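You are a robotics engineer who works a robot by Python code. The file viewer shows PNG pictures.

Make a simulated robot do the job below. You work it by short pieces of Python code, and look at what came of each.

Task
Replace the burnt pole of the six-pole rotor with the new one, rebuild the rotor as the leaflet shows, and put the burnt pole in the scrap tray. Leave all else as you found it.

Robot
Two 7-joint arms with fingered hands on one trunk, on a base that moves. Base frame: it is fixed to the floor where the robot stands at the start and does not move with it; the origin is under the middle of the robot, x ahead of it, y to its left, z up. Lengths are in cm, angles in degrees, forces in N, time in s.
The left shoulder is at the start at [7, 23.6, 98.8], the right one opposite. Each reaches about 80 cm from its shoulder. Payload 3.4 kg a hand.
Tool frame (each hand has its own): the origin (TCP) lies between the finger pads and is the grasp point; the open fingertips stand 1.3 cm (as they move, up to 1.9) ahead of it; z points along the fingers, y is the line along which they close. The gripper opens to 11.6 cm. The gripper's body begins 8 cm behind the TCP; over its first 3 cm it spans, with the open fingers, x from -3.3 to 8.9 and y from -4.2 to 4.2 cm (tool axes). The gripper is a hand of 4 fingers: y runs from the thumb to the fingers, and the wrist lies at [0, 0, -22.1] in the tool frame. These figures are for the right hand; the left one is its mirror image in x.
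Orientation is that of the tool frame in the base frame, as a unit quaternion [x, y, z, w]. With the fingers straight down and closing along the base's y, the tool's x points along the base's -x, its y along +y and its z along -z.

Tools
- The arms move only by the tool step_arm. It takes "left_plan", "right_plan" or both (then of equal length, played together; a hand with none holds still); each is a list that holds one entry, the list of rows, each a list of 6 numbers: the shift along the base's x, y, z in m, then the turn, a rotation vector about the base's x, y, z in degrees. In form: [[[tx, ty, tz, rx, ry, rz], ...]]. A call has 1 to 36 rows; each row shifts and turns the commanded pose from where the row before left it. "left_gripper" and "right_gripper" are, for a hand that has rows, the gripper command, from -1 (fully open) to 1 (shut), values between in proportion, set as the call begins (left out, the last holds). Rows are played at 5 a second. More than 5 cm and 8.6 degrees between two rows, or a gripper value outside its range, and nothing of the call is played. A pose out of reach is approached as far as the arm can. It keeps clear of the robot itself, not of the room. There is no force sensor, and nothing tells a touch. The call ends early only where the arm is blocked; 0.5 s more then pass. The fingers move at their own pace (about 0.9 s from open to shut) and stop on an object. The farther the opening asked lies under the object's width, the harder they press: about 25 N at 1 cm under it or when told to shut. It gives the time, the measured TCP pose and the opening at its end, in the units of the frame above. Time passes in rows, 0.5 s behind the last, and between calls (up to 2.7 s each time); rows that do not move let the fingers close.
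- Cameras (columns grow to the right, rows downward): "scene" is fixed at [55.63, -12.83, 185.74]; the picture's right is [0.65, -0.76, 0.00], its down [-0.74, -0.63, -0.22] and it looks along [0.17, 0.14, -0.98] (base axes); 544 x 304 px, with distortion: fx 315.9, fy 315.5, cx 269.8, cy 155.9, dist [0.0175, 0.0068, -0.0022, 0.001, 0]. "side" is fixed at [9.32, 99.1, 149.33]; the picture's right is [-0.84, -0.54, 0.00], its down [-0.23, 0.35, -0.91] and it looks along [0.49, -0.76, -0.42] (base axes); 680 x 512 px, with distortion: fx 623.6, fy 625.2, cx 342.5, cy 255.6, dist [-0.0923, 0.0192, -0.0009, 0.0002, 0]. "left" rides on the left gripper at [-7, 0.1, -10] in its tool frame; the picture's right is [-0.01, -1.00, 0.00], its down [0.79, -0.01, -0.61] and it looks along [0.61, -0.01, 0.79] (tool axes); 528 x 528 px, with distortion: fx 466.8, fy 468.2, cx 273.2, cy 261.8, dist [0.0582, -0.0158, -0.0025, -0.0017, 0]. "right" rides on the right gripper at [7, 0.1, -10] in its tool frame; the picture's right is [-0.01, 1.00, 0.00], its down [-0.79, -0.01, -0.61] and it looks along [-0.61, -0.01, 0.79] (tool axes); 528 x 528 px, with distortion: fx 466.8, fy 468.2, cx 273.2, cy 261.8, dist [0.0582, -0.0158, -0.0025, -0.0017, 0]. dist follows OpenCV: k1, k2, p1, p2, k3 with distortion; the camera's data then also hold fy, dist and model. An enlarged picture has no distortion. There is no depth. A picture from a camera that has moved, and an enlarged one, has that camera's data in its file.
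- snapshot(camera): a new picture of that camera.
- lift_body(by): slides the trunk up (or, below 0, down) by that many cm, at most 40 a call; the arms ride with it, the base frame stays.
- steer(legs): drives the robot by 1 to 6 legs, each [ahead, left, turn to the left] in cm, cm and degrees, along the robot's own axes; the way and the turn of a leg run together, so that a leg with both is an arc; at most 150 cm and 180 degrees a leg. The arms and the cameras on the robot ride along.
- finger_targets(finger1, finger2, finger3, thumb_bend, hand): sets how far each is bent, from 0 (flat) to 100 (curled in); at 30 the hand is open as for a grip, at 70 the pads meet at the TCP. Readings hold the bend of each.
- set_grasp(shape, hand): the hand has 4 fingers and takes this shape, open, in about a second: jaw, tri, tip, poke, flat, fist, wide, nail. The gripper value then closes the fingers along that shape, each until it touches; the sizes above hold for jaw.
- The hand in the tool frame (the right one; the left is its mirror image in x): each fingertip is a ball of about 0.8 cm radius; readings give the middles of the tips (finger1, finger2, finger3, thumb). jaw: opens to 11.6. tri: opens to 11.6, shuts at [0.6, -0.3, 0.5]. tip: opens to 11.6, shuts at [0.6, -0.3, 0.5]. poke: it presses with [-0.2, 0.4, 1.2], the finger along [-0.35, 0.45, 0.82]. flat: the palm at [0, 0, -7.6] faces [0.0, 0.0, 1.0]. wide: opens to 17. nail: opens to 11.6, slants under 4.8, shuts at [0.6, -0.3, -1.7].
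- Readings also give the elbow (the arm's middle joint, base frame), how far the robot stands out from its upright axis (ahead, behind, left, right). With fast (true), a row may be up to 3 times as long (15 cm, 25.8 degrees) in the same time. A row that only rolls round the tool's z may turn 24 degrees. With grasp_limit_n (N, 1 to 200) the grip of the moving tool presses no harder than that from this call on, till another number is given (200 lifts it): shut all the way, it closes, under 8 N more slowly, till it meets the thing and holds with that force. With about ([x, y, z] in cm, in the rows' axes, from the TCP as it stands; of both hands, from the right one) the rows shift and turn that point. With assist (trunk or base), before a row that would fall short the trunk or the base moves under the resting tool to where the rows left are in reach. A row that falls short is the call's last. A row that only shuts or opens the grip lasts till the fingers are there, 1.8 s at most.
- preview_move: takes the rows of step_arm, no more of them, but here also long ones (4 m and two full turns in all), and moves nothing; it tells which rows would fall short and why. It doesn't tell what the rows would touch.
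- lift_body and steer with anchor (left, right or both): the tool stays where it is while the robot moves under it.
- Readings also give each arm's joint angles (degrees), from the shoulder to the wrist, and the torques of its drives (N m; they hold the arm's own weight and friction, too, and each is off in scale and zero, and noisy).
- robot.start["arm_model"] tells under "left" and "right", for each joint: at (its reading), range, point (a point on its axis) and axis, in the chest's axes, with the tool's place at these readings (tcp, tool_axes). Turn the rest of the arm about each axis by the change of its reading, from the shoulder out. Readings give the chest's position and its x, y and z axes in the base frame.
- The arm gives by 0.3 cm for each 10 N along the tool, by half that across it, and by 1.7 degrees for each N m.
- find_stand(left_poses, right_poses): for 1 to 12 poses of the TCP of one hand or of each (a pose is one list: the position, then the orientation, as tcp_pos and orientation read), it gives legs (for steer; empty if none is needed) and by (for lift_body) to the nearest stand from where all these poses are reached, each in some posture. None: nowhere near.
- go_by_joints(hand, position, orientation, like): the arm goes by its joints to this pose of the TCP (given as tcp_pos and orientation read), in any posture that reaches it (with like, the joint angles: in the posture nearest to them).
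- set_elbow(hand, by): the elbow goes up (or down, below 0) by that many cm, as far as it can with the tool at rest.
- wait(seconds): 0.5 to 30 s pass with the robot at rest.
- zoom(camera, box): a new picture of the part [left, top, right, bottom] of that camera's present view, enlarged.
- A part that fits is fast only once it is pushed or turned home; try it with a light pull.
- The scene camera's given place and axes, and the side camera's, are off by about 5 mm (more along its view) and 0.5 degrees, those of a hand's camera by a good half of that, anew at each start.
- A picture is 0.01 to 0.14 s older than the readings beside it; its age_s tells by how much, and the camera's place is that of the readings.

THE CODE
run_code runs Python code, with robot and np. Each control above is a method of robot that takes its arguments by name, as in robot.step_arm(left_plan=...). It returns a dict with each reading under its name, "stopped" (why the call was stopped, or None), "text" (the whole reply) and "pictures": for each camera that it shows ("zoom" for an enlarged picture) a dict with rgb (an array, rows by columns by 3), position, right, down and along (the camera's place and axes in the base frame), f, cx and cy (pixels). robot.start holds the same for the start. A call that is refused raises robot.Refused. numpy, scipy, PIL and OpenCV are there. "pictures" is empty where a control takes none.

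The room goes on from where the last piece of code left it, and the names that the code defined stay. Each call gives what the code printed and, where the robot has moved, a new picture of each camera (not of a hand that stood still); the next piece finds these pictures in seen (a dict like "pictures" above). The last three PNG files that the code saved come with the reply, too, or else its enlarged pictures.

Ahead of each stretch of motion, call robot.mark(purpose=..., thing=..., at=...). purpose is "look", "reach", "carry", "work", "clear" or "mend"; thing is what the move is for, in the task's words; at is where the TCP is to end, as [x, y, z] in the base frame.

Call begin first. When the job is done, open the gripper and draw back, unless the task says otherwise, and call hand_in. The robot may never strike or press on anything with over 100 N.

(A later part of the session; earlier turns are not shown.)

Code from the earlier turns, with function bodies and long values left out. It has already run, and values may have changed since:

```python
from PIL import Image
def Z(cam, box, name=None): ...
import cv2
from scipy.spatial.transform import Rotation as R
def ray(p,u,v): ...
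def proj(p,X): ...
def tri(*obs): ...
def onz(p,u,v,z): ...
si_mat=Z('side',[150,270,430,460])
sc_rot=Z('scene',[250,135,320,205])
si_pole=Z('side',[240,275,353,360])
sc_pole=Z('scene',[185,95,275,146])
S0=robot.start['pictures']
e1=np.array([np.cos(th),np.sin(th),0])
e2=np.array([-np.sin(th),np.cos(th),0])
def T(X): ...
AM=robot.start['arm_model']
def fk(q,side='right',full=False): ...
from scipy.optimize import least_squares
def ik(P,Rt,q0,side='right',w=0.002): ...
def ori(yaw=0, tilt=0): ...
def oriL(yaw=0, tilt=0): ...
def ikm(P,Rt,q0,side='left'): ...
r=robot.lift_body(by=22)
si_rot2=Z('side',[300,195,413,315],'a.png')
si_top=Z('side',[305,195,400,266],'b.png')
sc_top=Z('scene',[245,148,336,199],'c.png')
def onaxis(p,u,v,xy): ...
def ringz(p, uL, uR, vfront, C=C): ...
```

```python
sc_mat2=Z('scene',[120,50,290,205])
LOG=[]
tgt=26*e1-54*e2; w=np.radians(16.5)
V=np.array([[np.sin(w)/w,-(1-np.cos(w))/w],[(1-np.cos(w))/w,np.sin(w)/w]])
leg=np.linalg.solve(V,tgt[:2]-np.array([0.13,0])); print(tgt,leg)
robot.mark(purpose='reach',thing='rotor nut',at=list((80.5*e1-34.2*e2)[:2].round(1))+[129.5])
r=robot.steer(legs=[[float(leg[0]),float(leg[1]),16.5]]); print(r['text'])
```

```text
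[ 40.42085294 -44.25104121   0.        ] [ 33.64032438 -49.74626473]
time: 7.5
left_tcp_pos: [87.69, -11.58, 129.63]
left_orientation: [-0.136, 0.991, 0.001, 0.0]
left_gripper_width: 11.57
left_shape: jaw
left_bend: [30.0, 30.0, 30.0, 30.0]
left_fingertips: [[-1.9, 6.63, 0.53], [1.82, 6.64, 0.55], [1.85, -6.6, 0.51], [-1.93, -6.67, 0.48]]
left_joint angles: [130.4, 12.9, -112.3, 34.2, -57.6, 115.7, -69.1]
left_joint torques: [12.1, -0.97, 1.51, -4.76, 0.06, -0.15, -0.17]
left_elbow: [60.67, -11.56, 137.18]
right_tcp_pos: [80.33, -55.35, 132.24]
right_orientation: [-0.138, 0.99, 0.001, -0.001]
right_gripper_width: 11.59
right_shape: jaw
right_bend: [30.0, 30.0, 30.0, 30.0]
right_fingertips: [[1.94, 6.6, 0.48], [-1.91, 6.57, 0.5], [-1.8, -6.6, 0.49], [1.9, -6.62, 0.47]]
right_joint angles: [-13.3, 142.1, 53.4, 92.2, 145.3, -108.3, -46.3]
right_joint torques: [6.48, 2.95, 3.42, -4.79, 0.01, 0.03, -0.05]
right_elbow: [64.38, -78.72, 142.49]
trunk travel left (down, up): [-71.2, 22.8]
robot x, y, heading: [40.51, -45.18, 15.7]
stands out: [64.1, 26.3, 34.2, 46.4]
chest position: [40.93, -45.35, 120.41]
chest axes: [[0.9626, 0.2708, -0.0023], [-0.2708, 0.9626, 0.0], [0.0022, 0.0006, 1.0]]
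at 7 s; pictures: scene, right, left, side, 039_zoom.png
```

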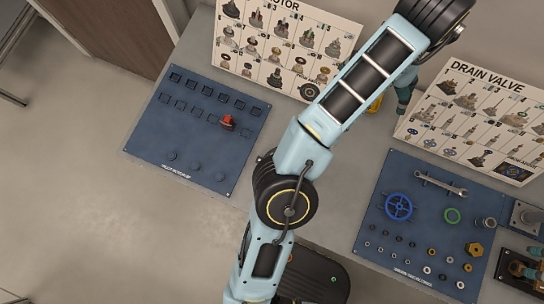

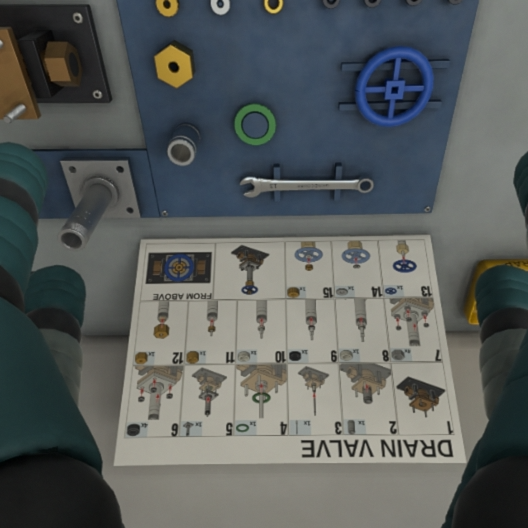

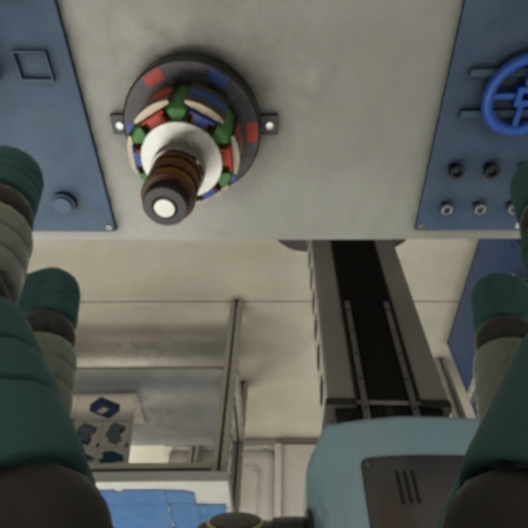

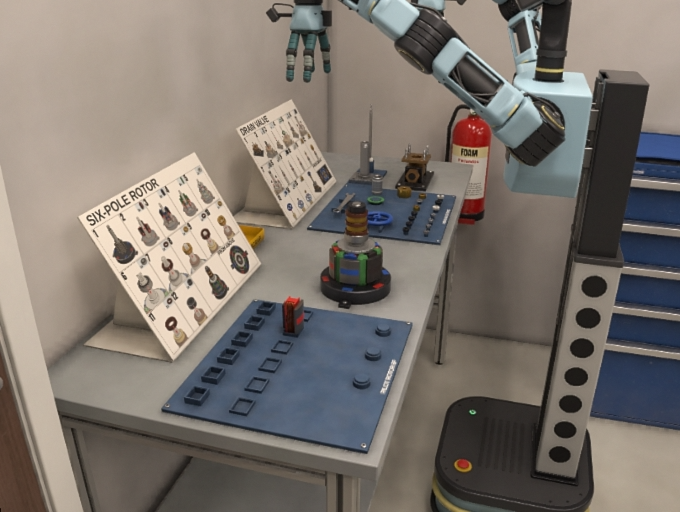

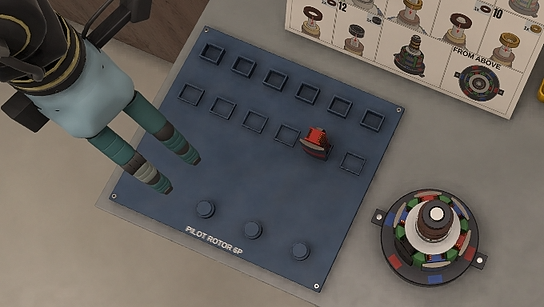

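```python
ST=r
def pose(r=None,h='left'):
    r=r or ST
    return np.array(r[h+'_tcp_pos'],float),R.from_quat(r[h+'_orientation']).as_matrix()
VW={}
def V(name,cam,box,save=None):
    rr=robot.zoom(camera=cam,box=[float(b) for b in box]);p=rr['pictures']['zoom'];p['cam']=cam
    p['tool']=pose(ST,cam if cam in('left','right') else 'left');p['tips']=np.array(ST['left_fingertips'])
    VW[name]=p
    if save: Image.fromarray(p['rgb']).save(save)
    return p
p=V('L0','left',[100,45,285,230],'a.png'); print({k:v for k,v in p.items() if k!='rgb'})
p=V('L0b','left',[0,30,230,260],'b.png')
p=V('S0h','side',[255,0,368,85],'c.png')
rr=robot.zoom(camera='left',box=[100,45,285,230]); print(rr.keys(), rr['text'])
print(type(r['left_tcp_pos']), r['left_orientation'])
```

```text
{'position': array([ 94.48,  -9.6 , 139.58]), 'right': array([ 2.783e-01, -9.605e-01, -3.000e-04]), 'down': array([-0.7621, -0.221 ,  0.6086]), 'along': array([-0.5846, -0.1692, -0.7935]), 'f': 1344.9, 'cx': 493.8, 'cy': 615.6, 'age_s': 0.046, 'cam': 'left', 'tool': (array([ 87.69, -11.58, 129.63]), array([[-9.63029369e-01, -2.69396289e-01, -2.71842875e-04],
       [-2.69396289e-01,  9.63027370e-01,  1.98085507e-03],
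       [-2.71842875e-04,  1.98085507e-03, -9.99998001e-01]])), 'tips': array([[-1.9 ,  6.63,  0.53],
       [ 1.82,  6.64,  0.55],
       [ 1.85, -6.6 ,  0.51],
       [-1.93, -6.67,  0.48]])}
dict_keys(['stopped', 'text', '2.88 times; it has an f, cx and cy of its own', 'pictures']) 2.88 times; it has an f, cx and cy of its own
<class 'list'> [-0.136, 0.991, 0.001, 0.0]
at 7 s; pictures: a.png, b.png, c.png
```

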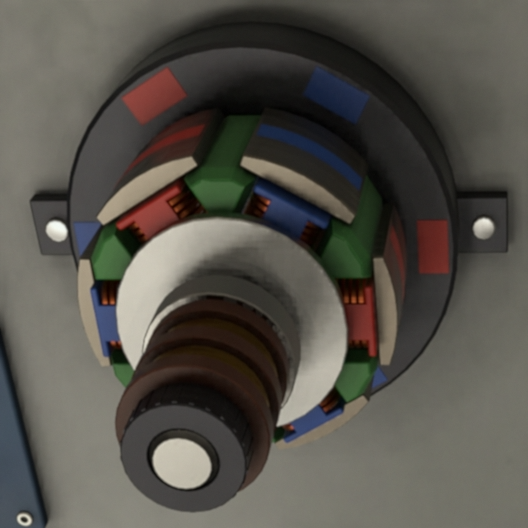

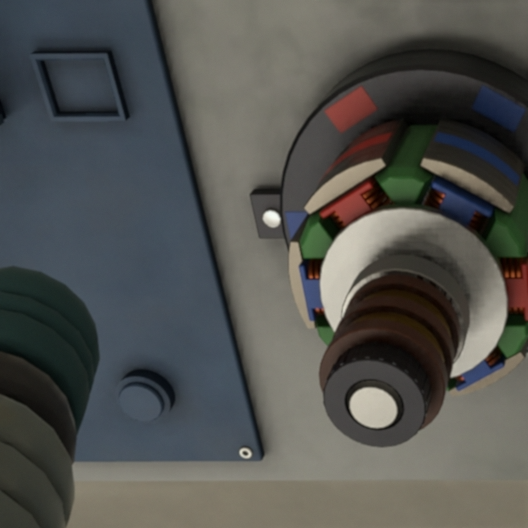

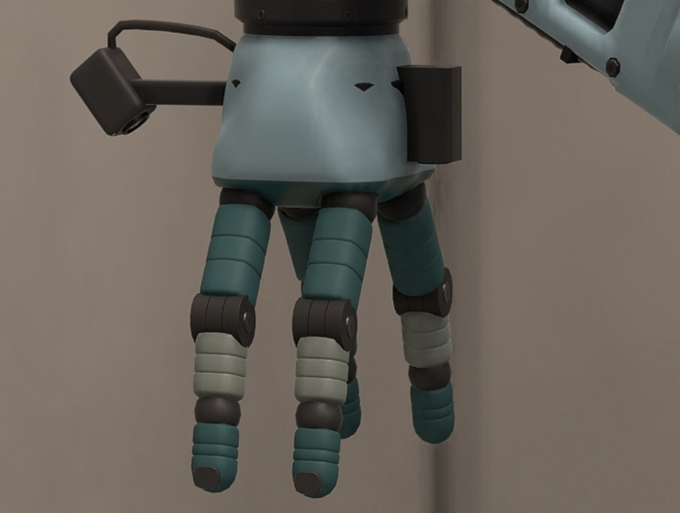

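```python
p=VW['L0']
print('tip',onz(p,182,463,104.85))
m=[onz(p,u,v,88.1) for u,v in ((155,97),(336,95),(433,246))]; print(m)
print('screws',onz(p,57,230,86.4),onz(p,484,228,86.4),(onz(p,57,230,86.4)+onz(p,484,228,86.4))/2)
print('mat screw',onz(VW['L0b'],245,453,86.3),'peg',onz(VW['L0b'],140,401,87.3))
from scipy.spatial.transform import Slerp
CMD={'P':pose()[0].copy(),'R':pose()[1].copy()}
def ease(n):
    t=np.arange(1,n+1)/n
    return t if n<3 else 0.5*t+0.5*(3*t**2-2*t**3)
def rows_to(P,Rt=None,yawturn=None,vmax=4.0,wmax=8.0,P0=None,R0=None,n=None):
    P0=CMD['P'] if P0 is None else P0; R0=CMD['R'] if R0 is None else R0
    if yawturn is not None: rv=np.array([0,0,yawturn],float)
    elif Rt is None: rv=np.zeros(3)
    else: rv=R.from_matrix(Rt@R0.T).as_rotvec(degrees=True)
    d=np.array(P,float)-P0
    n=n or max(1,int(np.ceil(1.25*max(np.linalg.norm(d)/vmax,np.linalg.norm(rv)/wmax))))
    s=np.diff(np.r_[0,ease(n)])
    return [list(np.r_[d*k/100,rv*k]) for k in s]
def endpose(rows,P=None,Rm=None):
    P=(CMD['P'] if P is None else P).copy();Rm=(CMD['R'] if Rm is None else Rm).copy()
    for w in rows: P=P+np.array(w[:3])*100;Rm=R.from_rotvec(w[3:],degrees=True).as_matrix()@Rm
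    return P,Rm
def yaw_of(Rm): return np.degrees(np.arctan2(Rm[1,1],Rm[0,1]))+90
def show(r):
    P,Rm=pose(r)
    print('t',r['time'],'stop',r['stopped'],'tcp',P,'err',(P-CMD['P']).round(2),'roterr',R.from_matrix(Rm@CMD['R'].T).as_rotvec(degrees=True).round(2),'yaw',round(yaw_of(Rm),1),'w',r['left_gripper_width'])
    print('  q',r['left_joint angles'],'tq',r['left_joint torques']);print('  tips',r['left_fingertips'],r['left_bend'])
def play(rows,grip=None,quiet=False,**kw):
    global ST
    rows=[[float(x) for x in w] for w in rows]
    a=dict(left_plan=[rows],**kw)
    if grip is not None: a['left_gripper']=float(grip)
    r=robot.step_arm(**a); ST=r
    CMD['P'],CMD['R']=endpose(rows)
    LOG.append((dict(CMD),{k:v for k,v in r.items() if k!='pictures'}))
    if not quiet: show(r)
    if r['stopped']: print('STOPPED',r['text'])
    return r
def prev(rows,**kw):
    r=robot.preview_move(left_plan=[[[float(x) for x in w] for w in rows]],**kw);print(r['text']);return r
print(yaw_of(CMD['R']))
rows=rows_to([73,-5.5,116],yawturn=-100); print(len(rows)); prev(rows)
```

```text
tip [ 71.82  -6.44 104.85]
[array([76.41, -1.69, 88.1 ]), array([78.36, -8.15, 88.1 ]), array([ 73.7 , -13.09,  88.1 ])]
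screws [69.4   1.72 86.4 ] [ 74.34 -15.01  86.4 ] [71.87  -6.645 86.4  ]
mat screw [54.55  2.   86.3 ] peg [57.19  7.61 87.3 ]
195.6283771386386
16
every row is in reach
left fingertips at the last pose, as now bent (base frame): [[79.6, -6.7, 115.6], [79.2, -3.0, 115.6], [66.1, -4.3, 115.6], [66.4, -8.1, 115.6]]
at 7 s; pictures: scene, side
```

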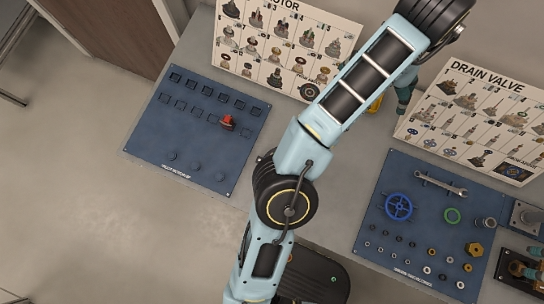

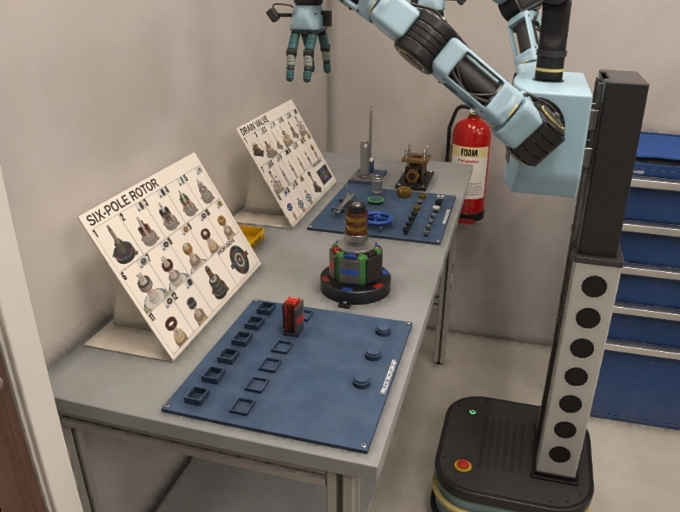

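```python
robot.mark(purpose='reach',thing='rotor nut',at=[71.9,-6.5,104.9])
rows=rows_to([71.9,-6.5,112.5],Rt=oriL(100))
r=play(rows,grip=0.0)
p=V('L1','left',[130,0,410,280],'a.png')
p=V('S1h','side',[290,120,423,220],'b.png')
```

```text
t 11.4 stop None tcp [ 71.73  -6.3  112.19] err [-0.17  0.2  -0.31] roterr [-0.    0.    0.39] yaw 100.4 w 5.73
  q [127.7, 68.4, -107.2, 113.4, -70.5, 101.1, -140.7] tq [8.48, -3.91, 5.05, -3.86, 0.18, -0.11, -0.1]
  tips [[-1.85, 3.6, 0.36], [1.9, 3.7, 0.46], [1.99, -3.64, 0.37], [-1.89, -3.68, 0.51]] [51.0, 50.0, 51.0, 50.0]
at 11 s; pictures: scene, left, side, a.png, b.png
```

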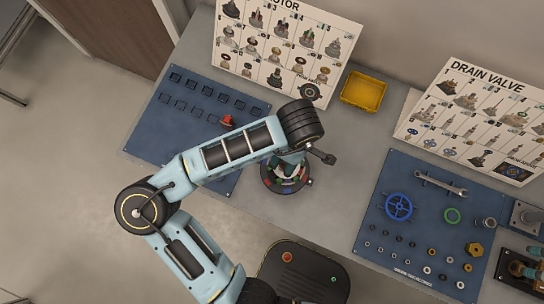

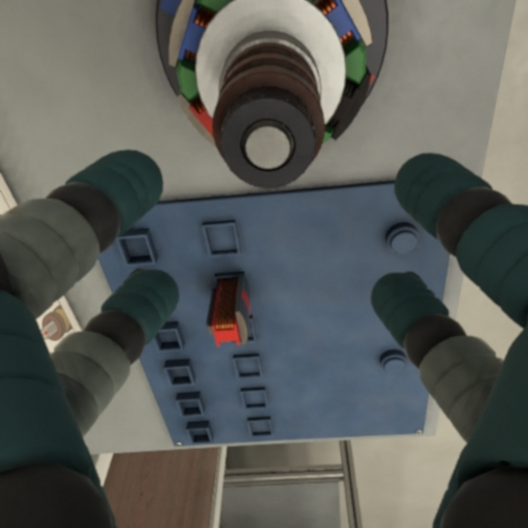

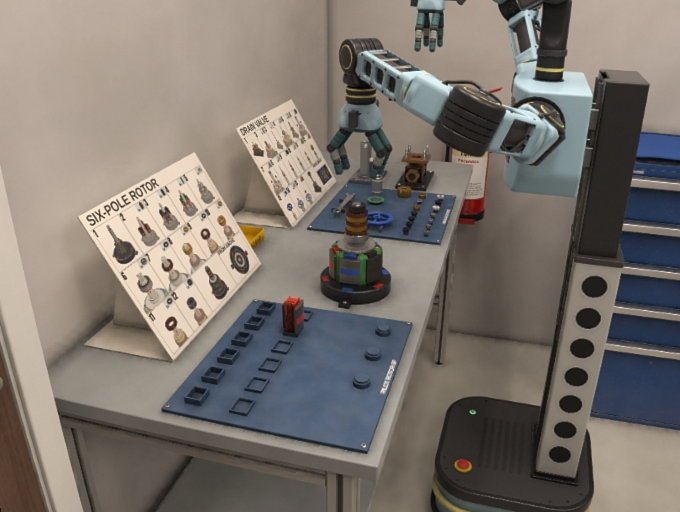

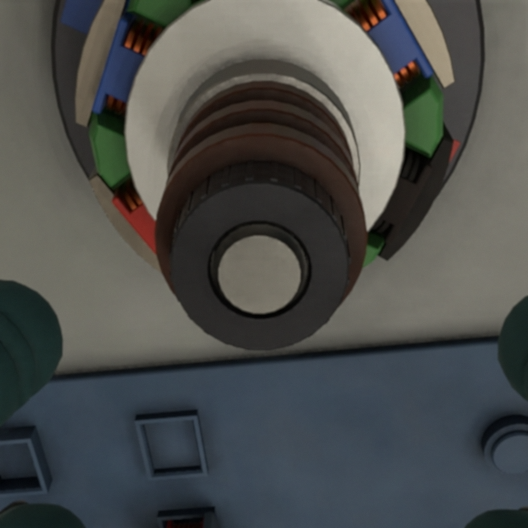

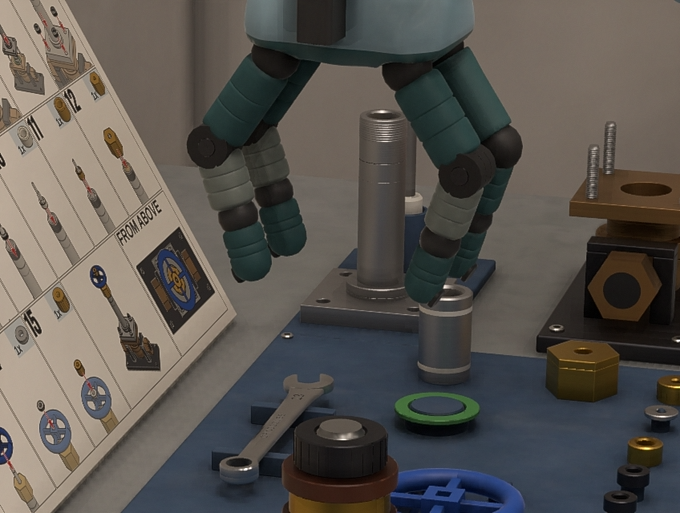

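```python
CMD['P']=pose()[0].copy()
V('L1tip','left',[205,75,335,205]);V('L1fa','left',[70,130,200,260]);V('L1fb','left',[375,130,505,260]);V('L1fc','left',[90,245,200,355]);V('L1fd','left',[355,245,465,355])
V('L1peg','left',[330,170,480,320]);V('L1far','left',[140,310,440,528])
V('L1pole','left',[170,210,320,360],'a.png')
V('L1mat','left',[100,160,460,520],'b.png')
V('S1peg','side',[320,310,433,395],'c.png')
```

```text
at 11 s; pictures: a.png, b.png, c.png
```

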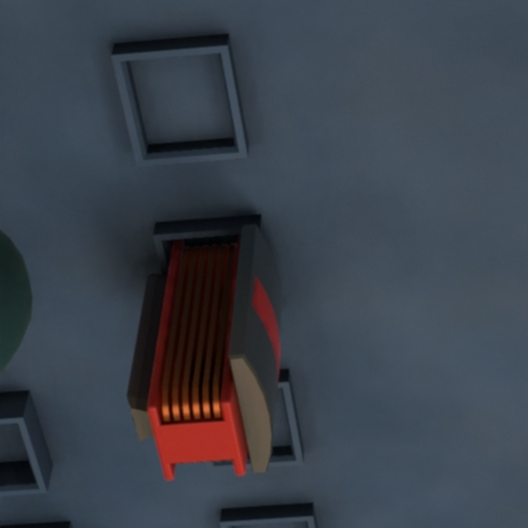

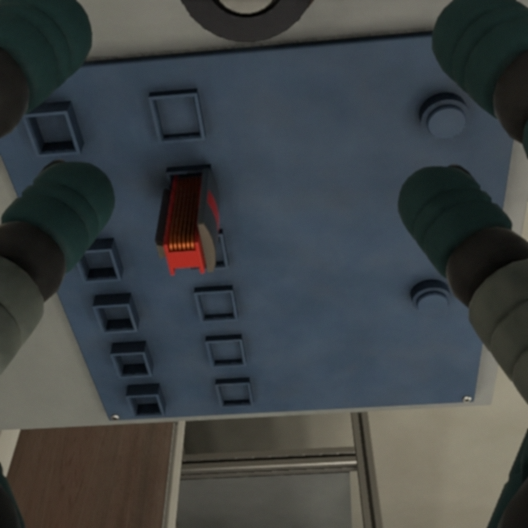

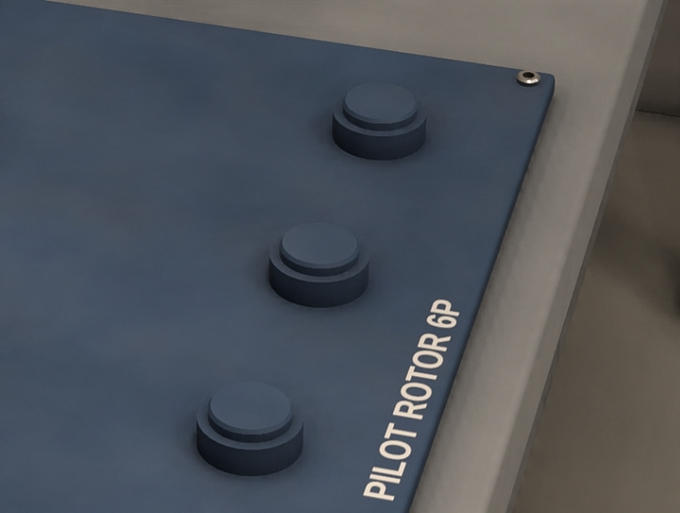

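```python
from scipy.ndimage import map_coordinates, gaussian_filter
def pj(p,X):
    X=np.atleast_2d(X)-p['position'];z=X@p['along']
    return np.stack([p['cx']+p['f']*(X@p['right'])/z,p['cy']+p['f']*(X@p['down'])/z],1)
def rays(p,uv):
    uv=np.atleast_2d(uv)
    d=p['along']+np.outer((uv[:,0]-p['cx'])/p['f'],p['right'])+np.outer((uv[:,1]-p['cy'])/p['f'],p['down'])
    return d/np.linalg.norm(d,axis=1)[:,None]
def circ(c,r,ang,n=None):
    a=np.radians(ang);P=np.stack([np.cos(a),np.sin(a),0*a],1)*r
    if n is not None:
        n=np.array(n,float);n/=np.linalg.norm(n);ax=np.cross([0,0,1],n)
        P=R.from_rotvec(ax/max(np.linalg.norm(ax),1e-9)*np.arccos(np.clip(n[2],-1,1))).apply(P)
    return np.array(c)+P
def sm(p):
    if '_s' not in p: p['_s']=gaussian_filter(np.sqrt(p['rgb'].astype(float))*16,(0.9,0.9,0))
    return p['_s']
def snap(p,uv,nrm,k,pol=0,thr=1.0):
    im=sm(p);t=np.arange(-k-1,k+1.01,0.25);out=[];H,W=im.shape[:2]
    for (u,v),n in zip(uv,nrm):
        if not(k+3<u<W-k-3 and k+3<v<H-k-3): continue
        tg=np.array([-n[1],n[0]])
        pr=np.mean([np.stack([map_coordinates(im[...,c],[v+t*n[1]+s*tg[1],u+t*n[0]+s*tg[0]],order=1) for c in range(3)],1) for s in(-1.5,0,1.5)],0)
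        g=np.gradient(gaussian_filter(pr,(2,0)),0.25,axis=0)
        m=np.linalg.norm(g,axis=1)/1.73 if pol==0 else pol*g.mean(1)
        i=np.argmax(m[4:-4])+4
        if m[i]<thr or i<=4 or i>=len(t)-5: continue
        dd=0.5*(m[i-1]-m[i+1])/(m[i-1]-2*m[i]+m[i+1]-1e-9)
        out.append(np.array([u,v])+n*(t[i]+0.25*dd))
    return np.array(out).reshape(-1,2)
def cedges(p,c,r,ang,k,pol=0,n=None,thr=1.0):
    uv=pj(p,circ(c,r,ang,n));t=pj(p,circ(c,r,ang+0.5,n))-uv;nr=np.stack([t[:,1],-t[:,0]],1);nr/=np.linalg.norm(nr,axis=1)[:,None]
    nr*=np.sign(((uv-pj(p,c))*nr).sum(1))[:,None]
    return snap(p,uv,nr,k,pol,thr)
def cres(p,uv,c,r,n=None):
    # residual in px of edge points to a circle
    c=np.array(c);n=np.array([0,0,1.]) if n is None else np.array(n)/np.linalg.norm(n)
    d=rays(p,uv);X=p['position']+d*(((c-p['position'])@n)/(d@n))[:,None]
    e=X-c;e/=np.linalg.norm(e,axis=1)[:,None];Q=c+r*e
    q=pj(p,Q);t=pj(p,Q+0.01*np.cross(n,e))-q;t/=np.linalg.norm(t,axis=1)[:,None]
    return (uv-q)[:,0]*t[:,1]-(uv-q)[:,1]*t[:,0]
def arc(p,c,half=180,far=False,step=4):
    a0=np.degrees(np.arctan2(*(p['position']-c)[1::-1]))+(180 if far else 0)
    return a0+np.arange(-half,half+(0 if half==180 else .1),step)
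def fitc(p,c,r,ang=None,ks=(8,4,2),pol=0,fixr=False,thr=1.0):
    c=np.array(c,float);ang=np.arange(0,360,4.) if ang is None else ang
    for k in ks:
        uv=cedges(p,c,r,ang,k,pol,thr=thr)
        s=least_squares(lambda x:cres(p,uv,[x[0],x[1],c[2]],r if fixr else x[2]),[c[0],c[1],r],loss='cauchy',f_scale=max(0.5,k/5))
        c[:2]=s.x[:2];r=r if fixr else s.x[2]
    ok=np.abs(s.fun)<1.2
    return dict(c=c,r=r,uv=uv[ok],rms=float(np.sqrt(np.mean(s.fun[ok]**2))),n=int(ok.sum()))
def draw(p,curves=(),pts=(),name=None,scale=1):
    im=cv2.resize(p['rgb'],None,fx=scale,fy=scale,interpolation=cv2.INTER_CUBIC).copy()
    for X in curves:
        for u,v in (pj(p,X)+.5)*scale-.5: cv2.circle(im,(int(round(u)),int(round(v))),0,(0,255,255),-1)
    for uv in pts:
        for u,v in (np.atleast_2d(uv)+.5)*scale-.5: cv2.circle(im,(int(round(u)),int(round(v))),1,(255,0,255),-1)
    if name: Image.fromarray(im).save(name)
    return im
def mosaic(ims,name,cols=2):
    H=max(i.shape[0] for i in ims);W=max(i.shape[1] for i in ims);rows=(len(ims)+cols-1)//cols
    M=np.zeros((H*rows,W*cols,3),np.uint8)
    for k,i in enumerate(ims): M[(k//cols)*H:(k//cols)*H+i.shape[0],(k%cols)*W:(k%cols)*W+i.shape[1]]=i
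    Image.fromarray(M).save(name)
for n,p,cam in (('sc_rot',sc_rot,'scene'),('sc_top',sc_top,'scene'),('sc_mat',sc_mat2,'scene'),('sc_pole',sc_pole,'scene'),('si_rot',si_rot2,'side'),('si_top',si_top,'side'),('si_mat',si_mat,'side'),('si_pole',si_pole,'side')):
    p['cam']=cam;VW[n]=p
OBS=[];SH={}
def addc(view,name,u,v,z,r,ang=None,ks=(8,4,2),pol=0,half=None,far=False):
    p=VW[view];c=onz(p,u,v,z)
    if half: ang=arc(p,c,half,far)
    f=fitc(p,c,r,ang,ks,pol);OBS.append((view,'c',name,f['uv']));SH.setdefault(view,[]).append(f['uv'])
    print(view,name,f['c'].round(2),round(f['r'],3),f['n'],round(f['rms'],2));return f
addc('L0','tip',182,463,104.85,0.82,pol=-1,ks=(4,2))
addc('L0','plate',232,325,95.8,4.08,pol=-1,half=130,ks=(6,3,2))
addc('L0','nut',183,458,104.67,1.9,half=110,far=True,ks=(6,3,2))
addc('L1tip','tip',260,294,104.85,0.82,pol=-1)
addc('L1','nut',260,270,104.67,1.9,half=100,far=True)
addc('L1','plate',265,130,95.8,4.08,pol=-1,half=130)
addc('sc_top','tip',259,61,104.85,0.82,pol=-1,ks=(3,2))
addc('sc_top','plate',248,101,95.8,4.08,pol=-1,half=130,ks=(4,2))
addc('si_top','tip',371,62,104.85,0.82,ks=(3,2))
addc('si_top','plate',366,353,95.8,4.08,half=110,ks=(4,2))
addc('si_top','nut',371,70,104.67,1.9,ks=(3,2))
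mosaic([draw(VW[v],pts=SH[v]) for v in ('L0','L1','L1tip','sc_top','si_top')]+[VW['L1peg']['rgb']],'a.png',3)
mosaic([VW[v]['rgb'] for v in ('L1fa','L1fb','L1fc','L1fd')],'b.png',2)
```

```text
L0 tip [ 71.8   -6.42 104.85] 0.88 90 0.12
L0 plate [71.88 -6.53 95.8 ] 4.051 66 0.42
L0 nut [ 71.81  -6.43 104.67] 1.841 50 0.44
L1tip tip [ 71.93  -5.76 104.85] 0.861 90 0.28
L1 nut [ 71.94  -5.77 104.67] 1.849 43 0.41
L1 plate [71.88 -5.79 95.8 ] 4.048 46 0.53
sc_top tip [ 72.02  -5.26 104.85] 0.861 90 0.04
sc_top plate [71.93 -5.22 95.8 ] 4.058 65 0.24
si_top tip [ 72.67  -5.21 104.85] 0.852 80 0.14
si_top plate [72.5  -4.84 95.8 ] 4.057 56 0.42
si_top nut [ 72.57  -5.04 104.67] 1.908 71 0.35
at 11 s; pictures: b.png
```

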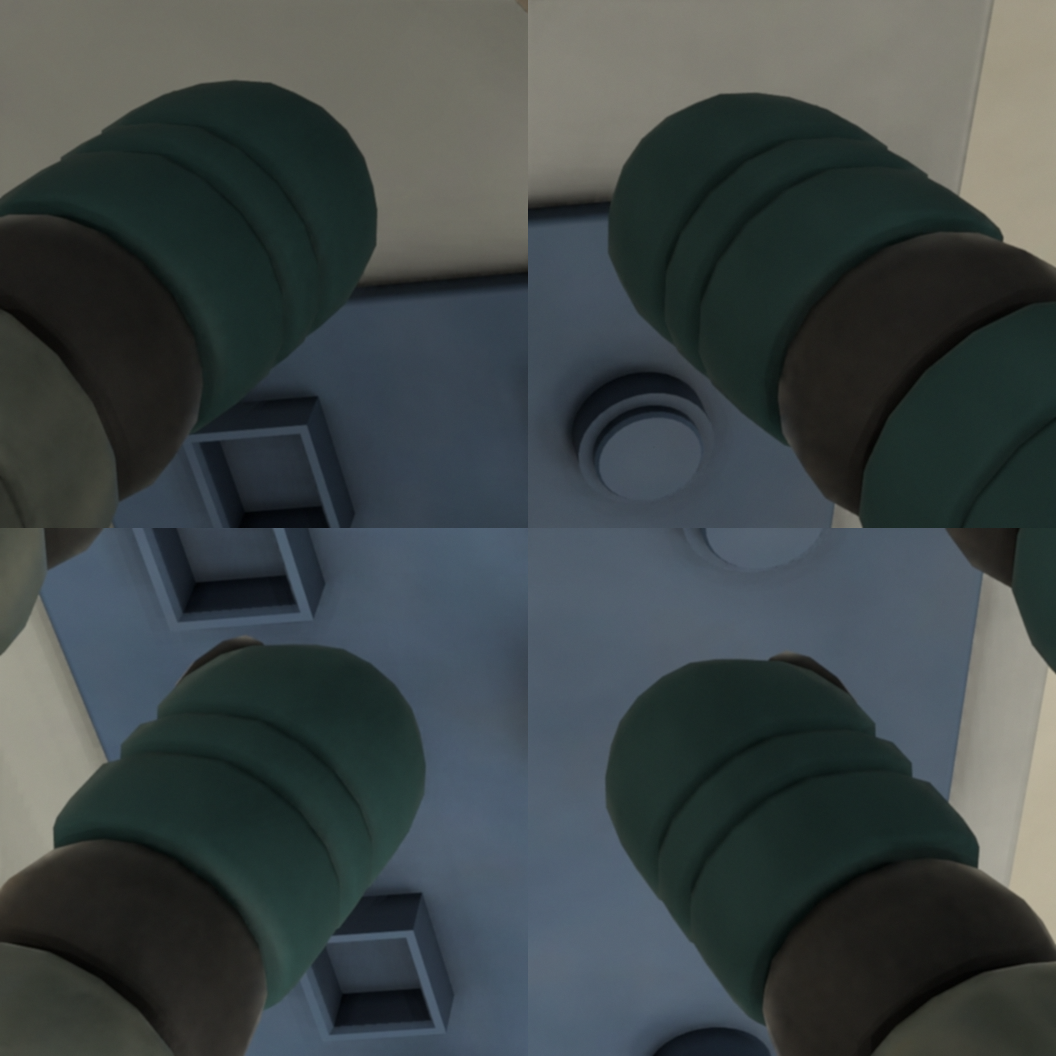

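```python
def sph_outline(p,c,r,ang):
    d=c-p['position'];D=np.linalg.norm(d);d=d/D
    a=p['right']-(p['right']@d)*d;a/=np.linalg.norm(a);b=np.cross(d,a)
    t=np.radians(ang);rr=r*np.sqrt(1-(r/D)**2)
    return c-d*r*r/D+rr*(np.outer(np.cos(t),a)+np.outer(np.sin(t),b))
def sres(p,uv,c,r):
    d=rays(p,uv);v=c-p['position'];D=np.linalg.norm(v)
    return (np.arccos(np.clip(d@v/D,-1,1))-np.arcsin(r/D))*p['f']
def fits(view,i,u,v,a0,a1,r=0.8):
    p=VW[view];P,Rm=p['tool'];c0=P+Rm@p['tips'][i];D=np.linalg.norm(c0-p['position'])
    c=p['position']+D*rays(p,[u,v])[0];ang=np.arange(a0,a1,3.)
    for k in (20,8,4):
        uv=pj(p,sph_outline(p,c,r,ang));nr=uv-pj(p,c);nr/=np.linalg.norm(nr,axis=1)[:,None]
        e=snap(p,uv,nr,k,pol=1)
        s=least_squares(lambda x:sres(p,e,p['position']+D*rays(p,x[:2])[0],x[2]),[*pj(p,c)[0],r],loss='cauchy',f_scale=2)
        c=p['position']+D*rays(p,s.x[:2])[0];r=s.x[2]
    print(view,i,'pred',pj(p,c0).round(1),'fit',s.x.round(3),'diff tool',(Rm.T@(c-c0)).round(3),len(e),np.std(s.fun).round(2))
    SH[view]=[e];return e
E={}
E['L1fa']=(0,fits('L1fa',0,238,220,-105,20))
E['L1fb']=(3,fits('L1fb',3,220,232,160,285))
E['L1fc']=(1,fits('L1fc',1,295,245,-85,35))
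E['L1fd']=(2,fits('L1fd',2,205,258,150,270))
addc('S1peg','peg1',380,103,87.2,1.15,ks=(3,2));addc('S1peg','peg2',319,243,87.2,1.15,ks=(3,2));addc('S1peg','peg3',250,405,87.2,1.15,ks=(3,2))
addc('L1fb','peg1',121,458,87.2,1.15,ks=(4,2))
addc('L0b','peg1',140,401,87.2,1.15,ks=(3,2))
V('sc_peg','scene',[155,140,246,191])
for i,(u,v) in enumerate(((300,250),(252,229),(204,207))):
    X=onz(sc_mat2,u,v,87.2);uu,vv=pj(VW['sc_peg'],X)[0];addc('sc_peg','peg%d'%(i+1),uu,vv,87.2,1.15,ks=(3,2))
mosaic([draw(VW[v],pts=SH[v]) for v in ('L1fa','L1fb','L1fc','L1fd')],'a.png',2)
mosaic([draw(VW[v],pts=SH[v])[:528,:528] for v in ('S1peg','L0b','sc_peg','L0')],'b.png',2)
mosaic([draw(VW[v],pts=SH[v])[:528,:528] for v in ('L1','L1tip','sc_top','si_top')],'c.png',2)
```

```text
L1fa 0 pred [[239.5 180.1]] fit [245.792 210.945   0.77 ] diff tool [ 0.166 -0.028 -0.076] 42 0.63
L1fb 3 pred [[206.5 169.7]] fit [210.816 222.938   0.776] diff tool [ 0.278 -0.043 -0.158] 40 0.6
L1fc 1 pred [[286.1 210.2]] fit [295.906 240.665   0.779] diff tool [ 0.152 -0.062 -0.111] 40 0.71
L1fd 2 pred [[209.3 237. ]] fit [205.444 254.956   0.775] diff tool [ 0.087  0.022 -0.069] 40 0.7
S1peg peg1 [57.74  9.15 87.2 ] 1.212 64 0.4
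S1peg peg2 [55.37 17.08 87.2 ] 1.109 85 0.15
S1peg peg3 [52.92 25.15 87.2 ] 1.109 81 0.16
L1fb peg1 [56.85  8.58 87.2 ] 1.121 87 0.34
L0b peg1 [56.98  7.65 87.2 ] 1.116 90 0.44
sc_peg peg1 [56.94  9.2  87.2 ] 1.12 56 0.35
sc_peg peg2 [55.06 16.76 87.2 ] 1.628 11 0.46
sc_peg peg3 [52.06 25.56 87.2 ] 1.119 79 0.12
at 11 s; pictures: a.png, b.png, c.png
```

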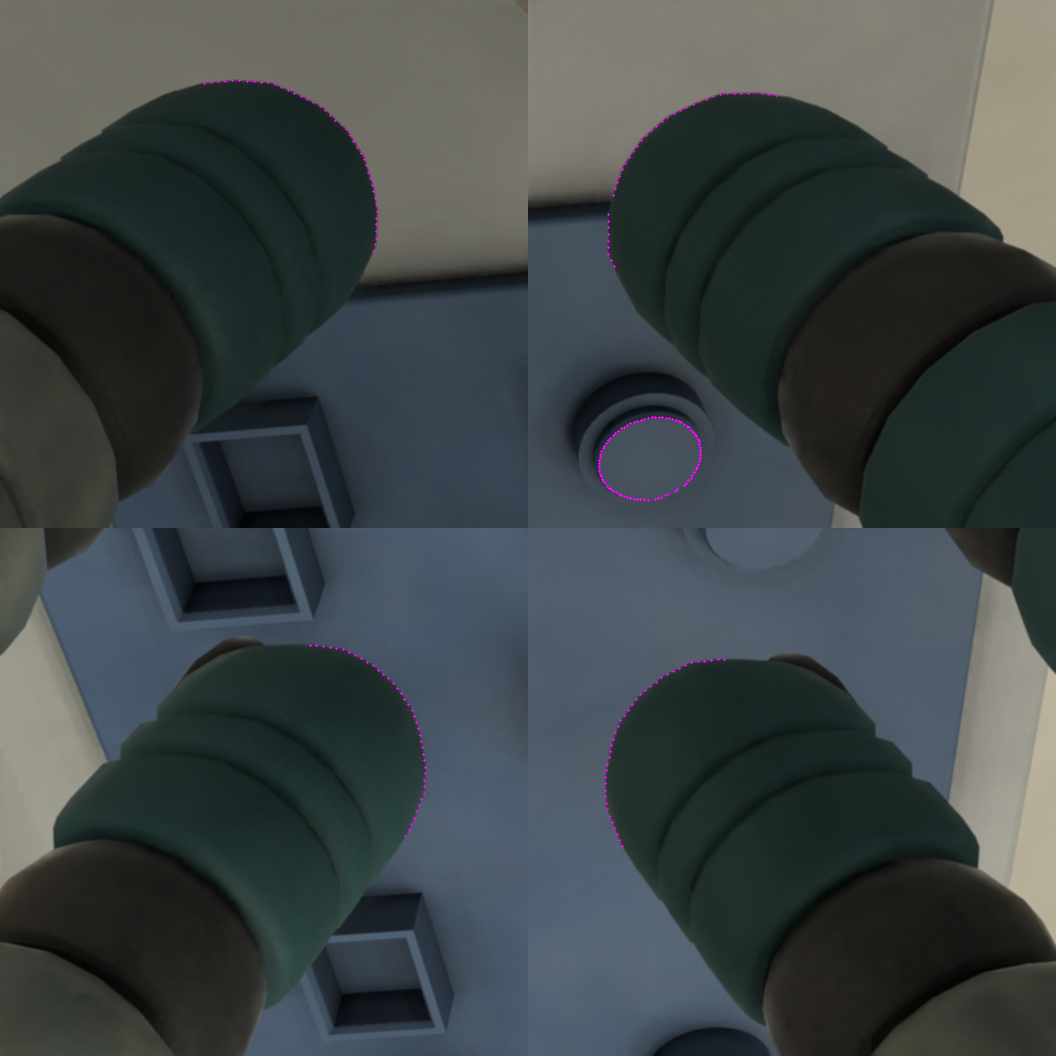

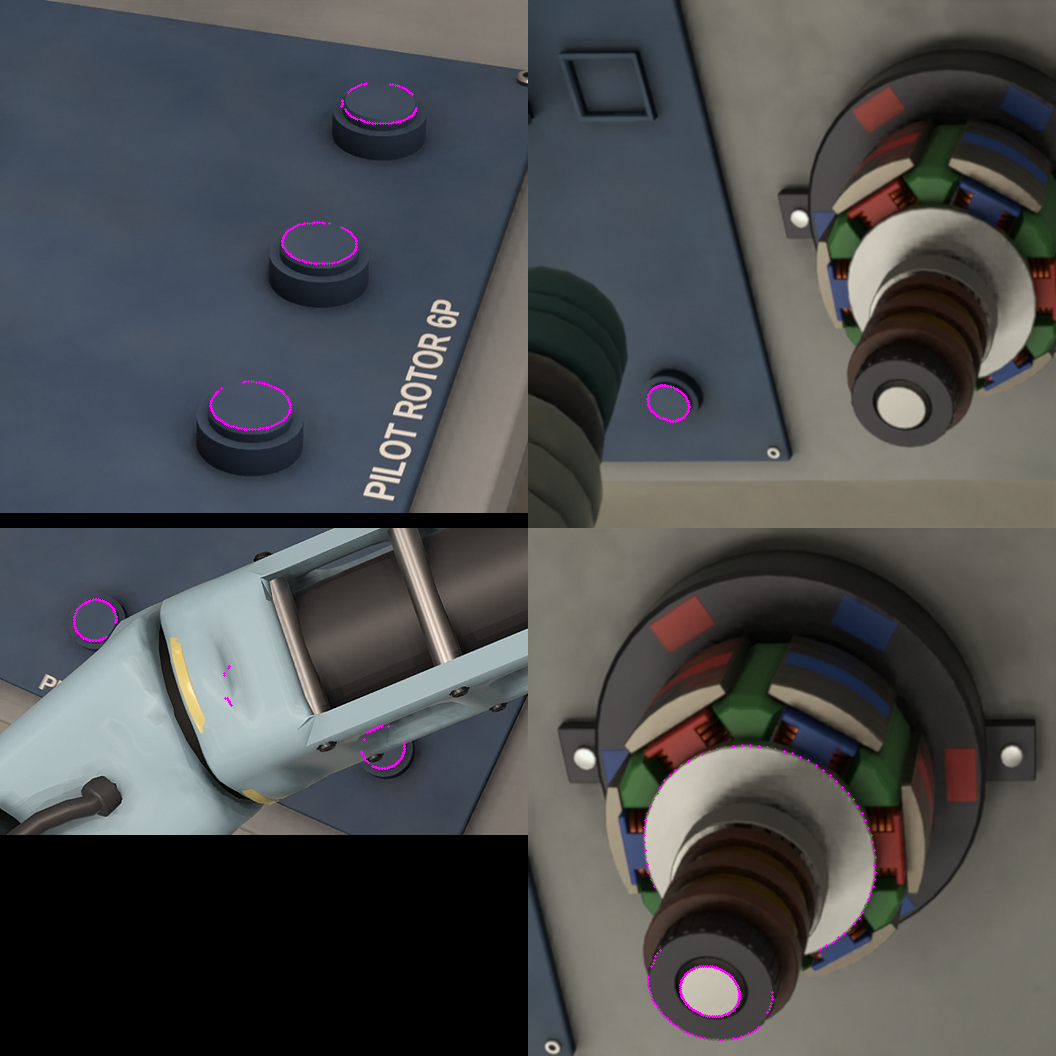

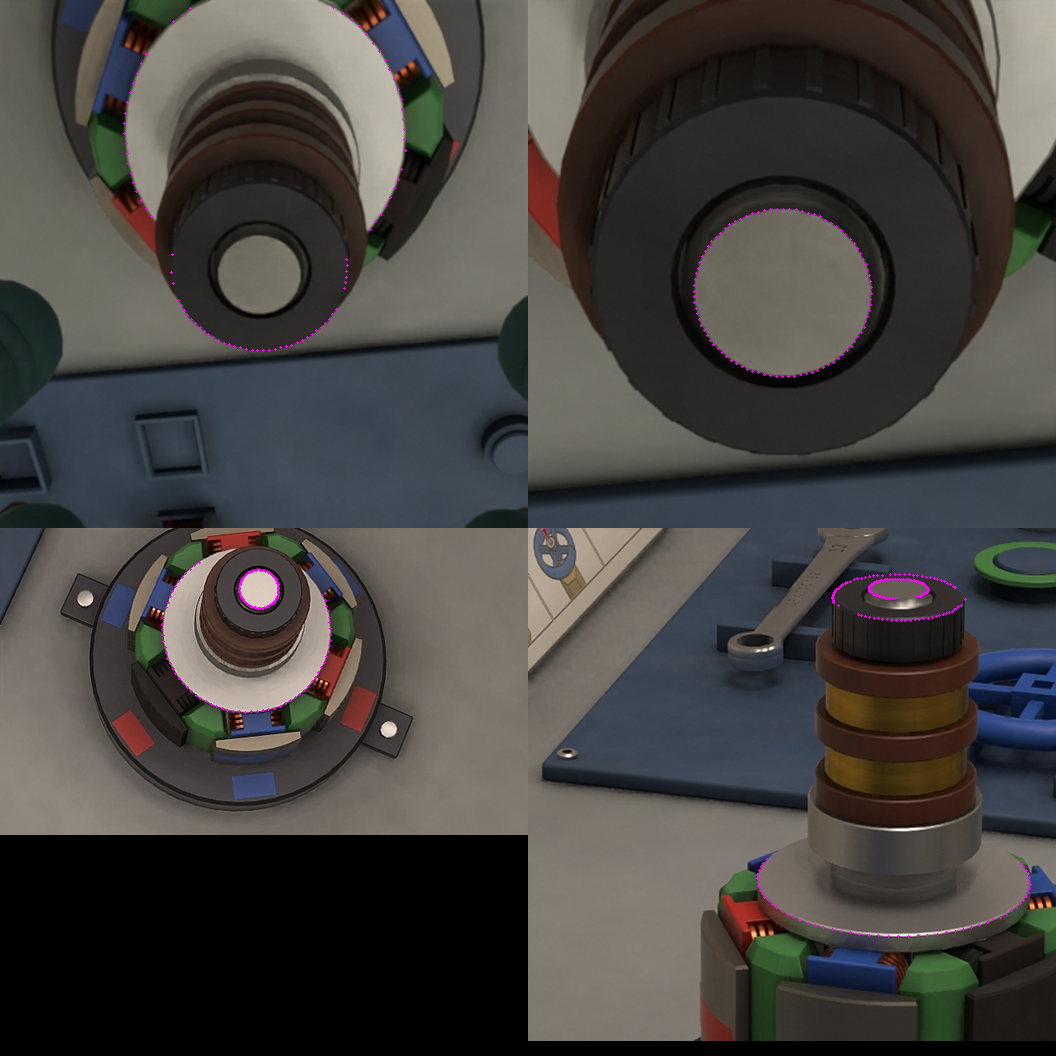

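```python
OBS=[o for o in OBS if not((o[0]=='sc_peg' and o[2] in('peg1','peg2')) or (o[0]=='S1peg' and o[2]=='peg1'))]
addc('S1peg','peg1',380,103,87.2,1.11,half=70,ks=(2,1.5))
for i,(u,v) in enumerate(((300,250),(252,229),(204,207))): addc('sc_mat','peg%d'%(i+1),u,v,87.2,1.11,ks=(2,1.5))
def blob(p,u,v,w=40):
    im=p['rgb'].astype(float);c=im[int(v)-2:int(v)+3,int(u)-2:int(u)+3].reshape(-1,3).mean(0)
    ch=(im[...,0]-im[...,2]) if c[0]>c[2] else (im[...,2]-im[...,0]);m=(ch>0.5*abs(c[0]-c[2])).astype(np.uint8)
    n,lab,st,ce=cv2.connectedComponentsWithStats(m);return ce[lab[int(v),int(u)]]
def addp(view,name,u,v,b=False):
    uv=blob(VW[view],u,v) if b else np.array([u,v],float)
    if b: print(view,name,(u,v),uv.round(1))
    OBS.append((view,'p',name,uv[None]))
# marks: m0 at the burnt pole, counted counter-clockwise
addp('sc_top','m0',132,205,1);addp('sc_top','m1',254,258,1);addp('sc_top','m2',359,180,1)
addp('si_rot','m0',434,386,1);addp('si_rot','m5',301,402,1);addp('si_rot','m4',207,357,1);addp('si_rot','m1',463,328,1)
addp('L0','m4',155,97,1);addp('L0','m3',336,95,1);addp('L0','m2',433,246,1)
addp('sc_mat','sNR',316.5,286);addp('sc_mat','sFR',399,110);addp('sc_mat','sFL',208,28.5);addp('sc_mat','sNL',114,196)
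addp('si_mat','sNR',626,151);addp('si_mat','sFR',260,98);addp('si_mat','sFL',44,353);addp('si_mat','sNL',519,447)
addp('L0b','sNR',245,453);addp('L1mat','sNL',467,399);addp('L1mat','sFL',115,417)
for nm,a,b,c in (('k_fr',(33,54),(112,55),(409,213)),('k_nr',(110,54),(228,46),(386,259))): pass
for nm,L0b_,L1_,sc_ in (('k_fl',(33,54),(137,160),(350,190)),('k_fr',(110,54),(112,55),(409,213)),('k_nr',(126,120),(228,46),(386,259)),('k_nl',(50,120),(247,152),(327,235))):
    addp('L0b',nm,*L0b_);addp('L1pole',nm,*L1_);addp('sc_pole',nm,*sc_)
SPH=[(k,i,e) for k,(i,e) in E.items()]
for view,lst in (('S0h',[(0,214,469,20,160),(1,315,475,20,160),(2,433,422,20,160)]),('S1h',[(2,250,262,-20,100),(3,287,237,-20,100)])):
    p=VW[view];P,Rm=p['tool'];print(view,[pj(p,P+Rm@t).round(0) for t in p['tips']])
```

```text
S1peg peg1 [57.72  9.19 87.2 ] 1.182 36 0.09
sc_mat peg1 [56.98  9.31 87.2 ] 1.046 90 0.14
sc_mat peg2 [54.52 17.5  87.2 ] 1.067 90 0.18
sc_mat peg3 [52.08 25.68 87.2 ] 1.054 90 0.1
sc_top m0 (132, 205) [132.8 204.7]
sc_top m1 (254, 258) [253.6 257.4]
sc_top m2 (359, 180) [358.  180.3]
si_rot m0 (434, 386) [432.9 386.7]
si_rot m5 (301, 402) [300.6 401.9]
si_rot m4 (207, 357) [205.7 356.8]
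si_rot m1 (463, 328) [462.6 328.9]
L0 m4 (155, 97) [153.8  95.7]
L0 m3 (336, 95) [335.8  94.7]
L0 m2 (433, 246) [432.9 246.3]
S0h [array([[235., 470.]]), array([[336., 476.]]), array([[456., 421.]]), array([[362., 416.]])]
S1h [array([[310., 235.]]), array([[273., 263.]]), array([[446., 282.]]), array([[479., 259.]])]
at 11 s; pictures: none, as the robot has not moved
```

```python
def fits2(view,i,u,v,a0,a1,r=0.78,ks=(5,3,2),pol=0):
    p=VW[view];P,Rm=p['tool'];c0=P+Rm@p['tips'][i];D=np.linalg.norm(c0-p['position'])
    c=p['position']+D*rays(p,[u,v])[0];ang=np.arange(a0,a1,5.)
    for k in ks:
        uv=pj(p,sph_outline(p,c,r,ang));nr=uv-pj(p,c);nr/=np.linalg.norm(nr,axis=1)[:,None]
        e=snap(p,uv,nr,k,pol=pol,thr=0.5)
        s=least_squares(lambda x:sres(p,e,p['position']+D*rays(p,x[:2])[0],r),pj(p,c)[0],loss='cauchy',f_scale=1)
        c=p['position']+D*rays(p,s.x[:2])[0]
    print(view,i,s.x.round(1),len(e),np.std(s.fun).round(2));SH.setdefault(view,[]).append(e);SPH.append((view,i,e))
fits2('S0h',0,214,470,-20,200);fits2('S0h',1,315,476,-20,200);fits2('S0h',2,433,422,-20,200)
fits2('S1h',0,287,236,-20,130);fits2('S1h',1,250,262,-20,100)
PAR0=dict(left=np.zeros(6),side=np.zeros(6),scene=np.zeros(6),C=np.array([71.9,-6.2]),ztip=[104.85],rtip=[.86],znut=[104.67],rnut=[1.85],plate=[71.9,-6.2,95.8,4.05],
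  mk=[88.1,6.7,166.],peg1=[57,8.],peg2=[54.6,16.2],peg3=[52.2,24.4],pegz=[87.2,1.11],sNR=[54.6,2.4],sFR=[85.7,11.7],sFL=[75.3,46.5],sNL=[44.2,37.3],sz=[86.3],k=[73,13,86.7,16.7,1.6,1.6],rs=[0.78])
def key(p): return tuple(p['tool'][0].round(2))
def corr(p,x,noise=None):
    q=dict(p);cam=p['cam']
    if cam=='left':
        P,Rm=p['tool'];dR=R.from_rotvec(Rm@x[3:],degrees=True).as_matrix();pos=p['position']+Rm@x[:3]
        if noise is not None:
            N=R.from_rotvec(noise[3:],degrees=True).as_matrix();dR=N@dR;pos=P+noise[:3]+N@(pos-P)
    else: dR=R.from_rotvec(x[3:],degrees=True).as_matrix();pos=p['position']+x[:3]
    q['position']=pos
    for k in('right','down','along'): q[k]=dR@p[k]
    return q
def feat(P,name):
    C=P['C']
    if name=='tip': return [*C,P['ztip'][0]],P['rtip'][0]
    if name=='nut': return [*C,P['znut'][0]],P['rnut'][0]
    if name=='plate': return P['plate'][:3],P['plate'][3]
    if name.startswith('peg'): return [*P[name],P['pegz'][0]],P['pegz'][1]
    if name[0]=='m':
        a=np.radians(P['mk'][2]+60*int(name[1]));return [C[0]+P['mk'][1]*np.cos(a),C[1]+P['mk'][1]*np.sin(a),P['mk'][0]],0
    if name[0]=='s': return [*P[name],P['sz'][0]],0
    if name[0]=='k':
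        k=P['k'];t=np.radians(k[3]);a=k[4]*(1 if name[2]=='f' else -1);b=k[5]*(1 if name[3]=='l' else -1)
        return [k[0]+a*np.cos(t)-b*np.sin(t),k[1]+a*np.sin(t)+b*np.cos(t),k[2]],0
def BA(P0,verbose=True):
    P0={k:np.array(v,float) for k,v in P0.items()}
    for v in set([o[0] for o in OBS if VW[o[0]]['cam']=='left']+[s[0] for s in SPH]): P0.setdefault(('n',key(VW[v])),np.zeros(6))
    for v,i,e in SPH: P0.setdefault(('t',key(VW[v]),i),np.zeros(3))
    ks=list(P0);ix=np.cumsum([0]+[len(P0[k]) for k in ks])
    un=lambda x:{k:x[ix[i]:ix[i+1]] for i,k in enumerate(ks)}
    def f(x,rep=False):
        P=un(x);out=[];cache={}
        def cv(v):
            if v not in cache: p=VW[v];cache[v]=corr(p,P[p['cam']],P.get(('n',key(p))))
            return cache[v]
        for v,t,n,uv in OBS:
            q=cv(v);c,r_=feat(P,n)
            if t=='c': e=cres(q,uv[::3],c,r_);w=2.5/np.sqrt(len(e))/0.7
            else: e=(pj(q,np.array(c))-uv)[0];w=1/0.8
            out.append(e*w)
            if rep and np.sqrt(np.mean(e**2))>0.9: print('  ',v,n,np.sqrt(np.mean(e**2)).round(2))
        for v,i,uv in SPH:
            p=VW[v];Pt,Rm=p['tool'];nz=P[('n',key(p))];c=Pt+nz[:3]+R.from_rotvec(nz[3:],degrees=True).apply(Rm@(p['tips'][i]+P[('t',key(p),i)]))
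            e=sres(cv(v),uv[::2],c,P['rs'][0]);out.append(e*2/np.sqrt(len(e))/1.0)
            if rep and np.sqrt(np.mean(e**2))>0.9: print('  ',v,i,np.sqrt(np.mean(e**2)).round(2))
        for k in ks:
            if k=='left': out.append(P[k]/np.array([.25,.25,.25,.3,.3,.3]))
            elif k in('side','scene'): out.append(P[k]/np.array([2,2,.8,.5,.5,1.]))
            elif k[0]=='n' and type(k)==tuple: out.append(P[k]/np.array([.05,.05,.05,.08,.08,.08]))
            elif k[0]=='t' and type(k)==tuple: out.append(P[k]/.05)
        out.append((P['plate'][:2]-P['C'])/0.03)
        return np.concatenate(out)
    s=least_squares(f,np.concatenate([P0[k] for k in ks]),loss='soft_l1',f_scale=2,x_scale='jac',max_nfev=30)
    f(s.x,True);P=un(s.x);sd=un(np.sqrt(np.diag(np.linalg.pinv(s.jac.T@s.jac))))
    print('cost',s.cost,len(s.fun))
    if verbose:
        for k in ks:
            if type(k)==str or k[0]=='n': print(k,P[k].round(3),sd[k].round(2))
    return P
import time;t0=time.time();PAR=BA(PAR0);print(time.time()-t0)
```

```text
S0h 0 [213.6 468.9] 43 0.5
S0h 1 [314.6 474.2] 43 0.44
S0h 2 [433.4 421.2] 44 0.32
S1h 0 [286.8 236.3] 29 0.3
S1h 1 [251.5 260.9] 23 0.32
Traceback (most recent call last):
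  File "code22", line 66, in BA
    s=least_squares(f,np.concatenate([P0[k] for k in ks]),loss='soft_l1',f_scale=2,x_scale='jac',max_nfev=30)
  File "code22", line 50, in f
    q=cv(v);c,r_=feat(P,n)
  File "code22", line 47, in cv
    if v not in cache: p=VW[v];cache[v]=corr(p,P[p['cam']],P.get(('n',key(p))))
                                                                      ~~~^^^
  File "code22", line 15, in key
    def key(p): return tuple(p['tool'][0].round(2))
                             ~^^^^^^^^
KeyError: 'tool'
at 11 s; pictures: none, as the robot has not moved
```

```python
for v in VW.values(): v.setdefault('tool',(np.zeros(3),np.eye(3)))
import time;t0=time.time();PAR=BA(PAR0);print(time.time()-t0)
```

```text
sc_mat sFL 1.15
   si_mat sNR 1.11
   sc_pole k_fl 2.07
   L0b k_fr 1.59
   L1pole k_fr 1.06
   sc_pole k_nr 1.38
   L0b k_nl 2.86
cost 81.82763234112211 789
left [-0.234 -0.064 -0.006 -0.428 -0.223  0.178] [0.04 0.04 0.05 0.07 0.08 0.17]
side [-0.136  0.389 -0.422 -0.391  0.205 -0.338] [0.41 0.39 0.24 0.09 0.07 0.18]
scene [-0.474 -0.104 -0.45  -0.434 -0.389 -0.009] [0.17 0.16 0.22 0.09 0.1  0.18]
C [72.058 -6.003] [0.05 0.05]
ztip [104.705] [0.07]
rtip [0.867] [0.]
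znut [104.457] [0.07]
rnut [1.883] [0.01]
plate [72.065 -6.008 95.435  4.086] [0.05 0.05 0.09 0.01]
mk [ 87.93    6.821 166.612] [0.12 0.02 0.21]
peg1 [57.085  8.422] [0.09 0.1 ]
peg2 [54.751 16.373] [0.11 0.12]
peg3 [52.293 24.548] [0.14 0.14]
pegz [86.866  1.12 ] [0.12 0.01]
sNR [54.569  2.72 ] [0.1  0.11]
sFR [85.757 11.888] [0.12 0.12]
sFL [75.383 46.83 ] [0.18 0.18]
sNL [44.219 37.583] [0.19 0.19]
sz [85.764] [0.14]
k [73.612 11.601 86.221 16.124  1.496  1.728] [0.08 0.08 0.13 0.31 0.01 0.01]
rs [0.785] [0.01]
('n', (np.float64(71.73), np.float64(-6.3), np.float64(112.19))) [-0.006 -0.016 -0.004  0.051  0.04  -0.027] [0.04 0.04 0.04 0.07 0.07 0.06]
('n', (np.float64(87.69), np.float64(-11.58), np.float64(129.63))) [ 0.006  0.016  0.007  0.072 -0.051  0.016] [0.04 0.04 0.04 0.07 0.07 0.06]
5.859795808792114
at 11 s; pictures: none, as the robot has not moved
```

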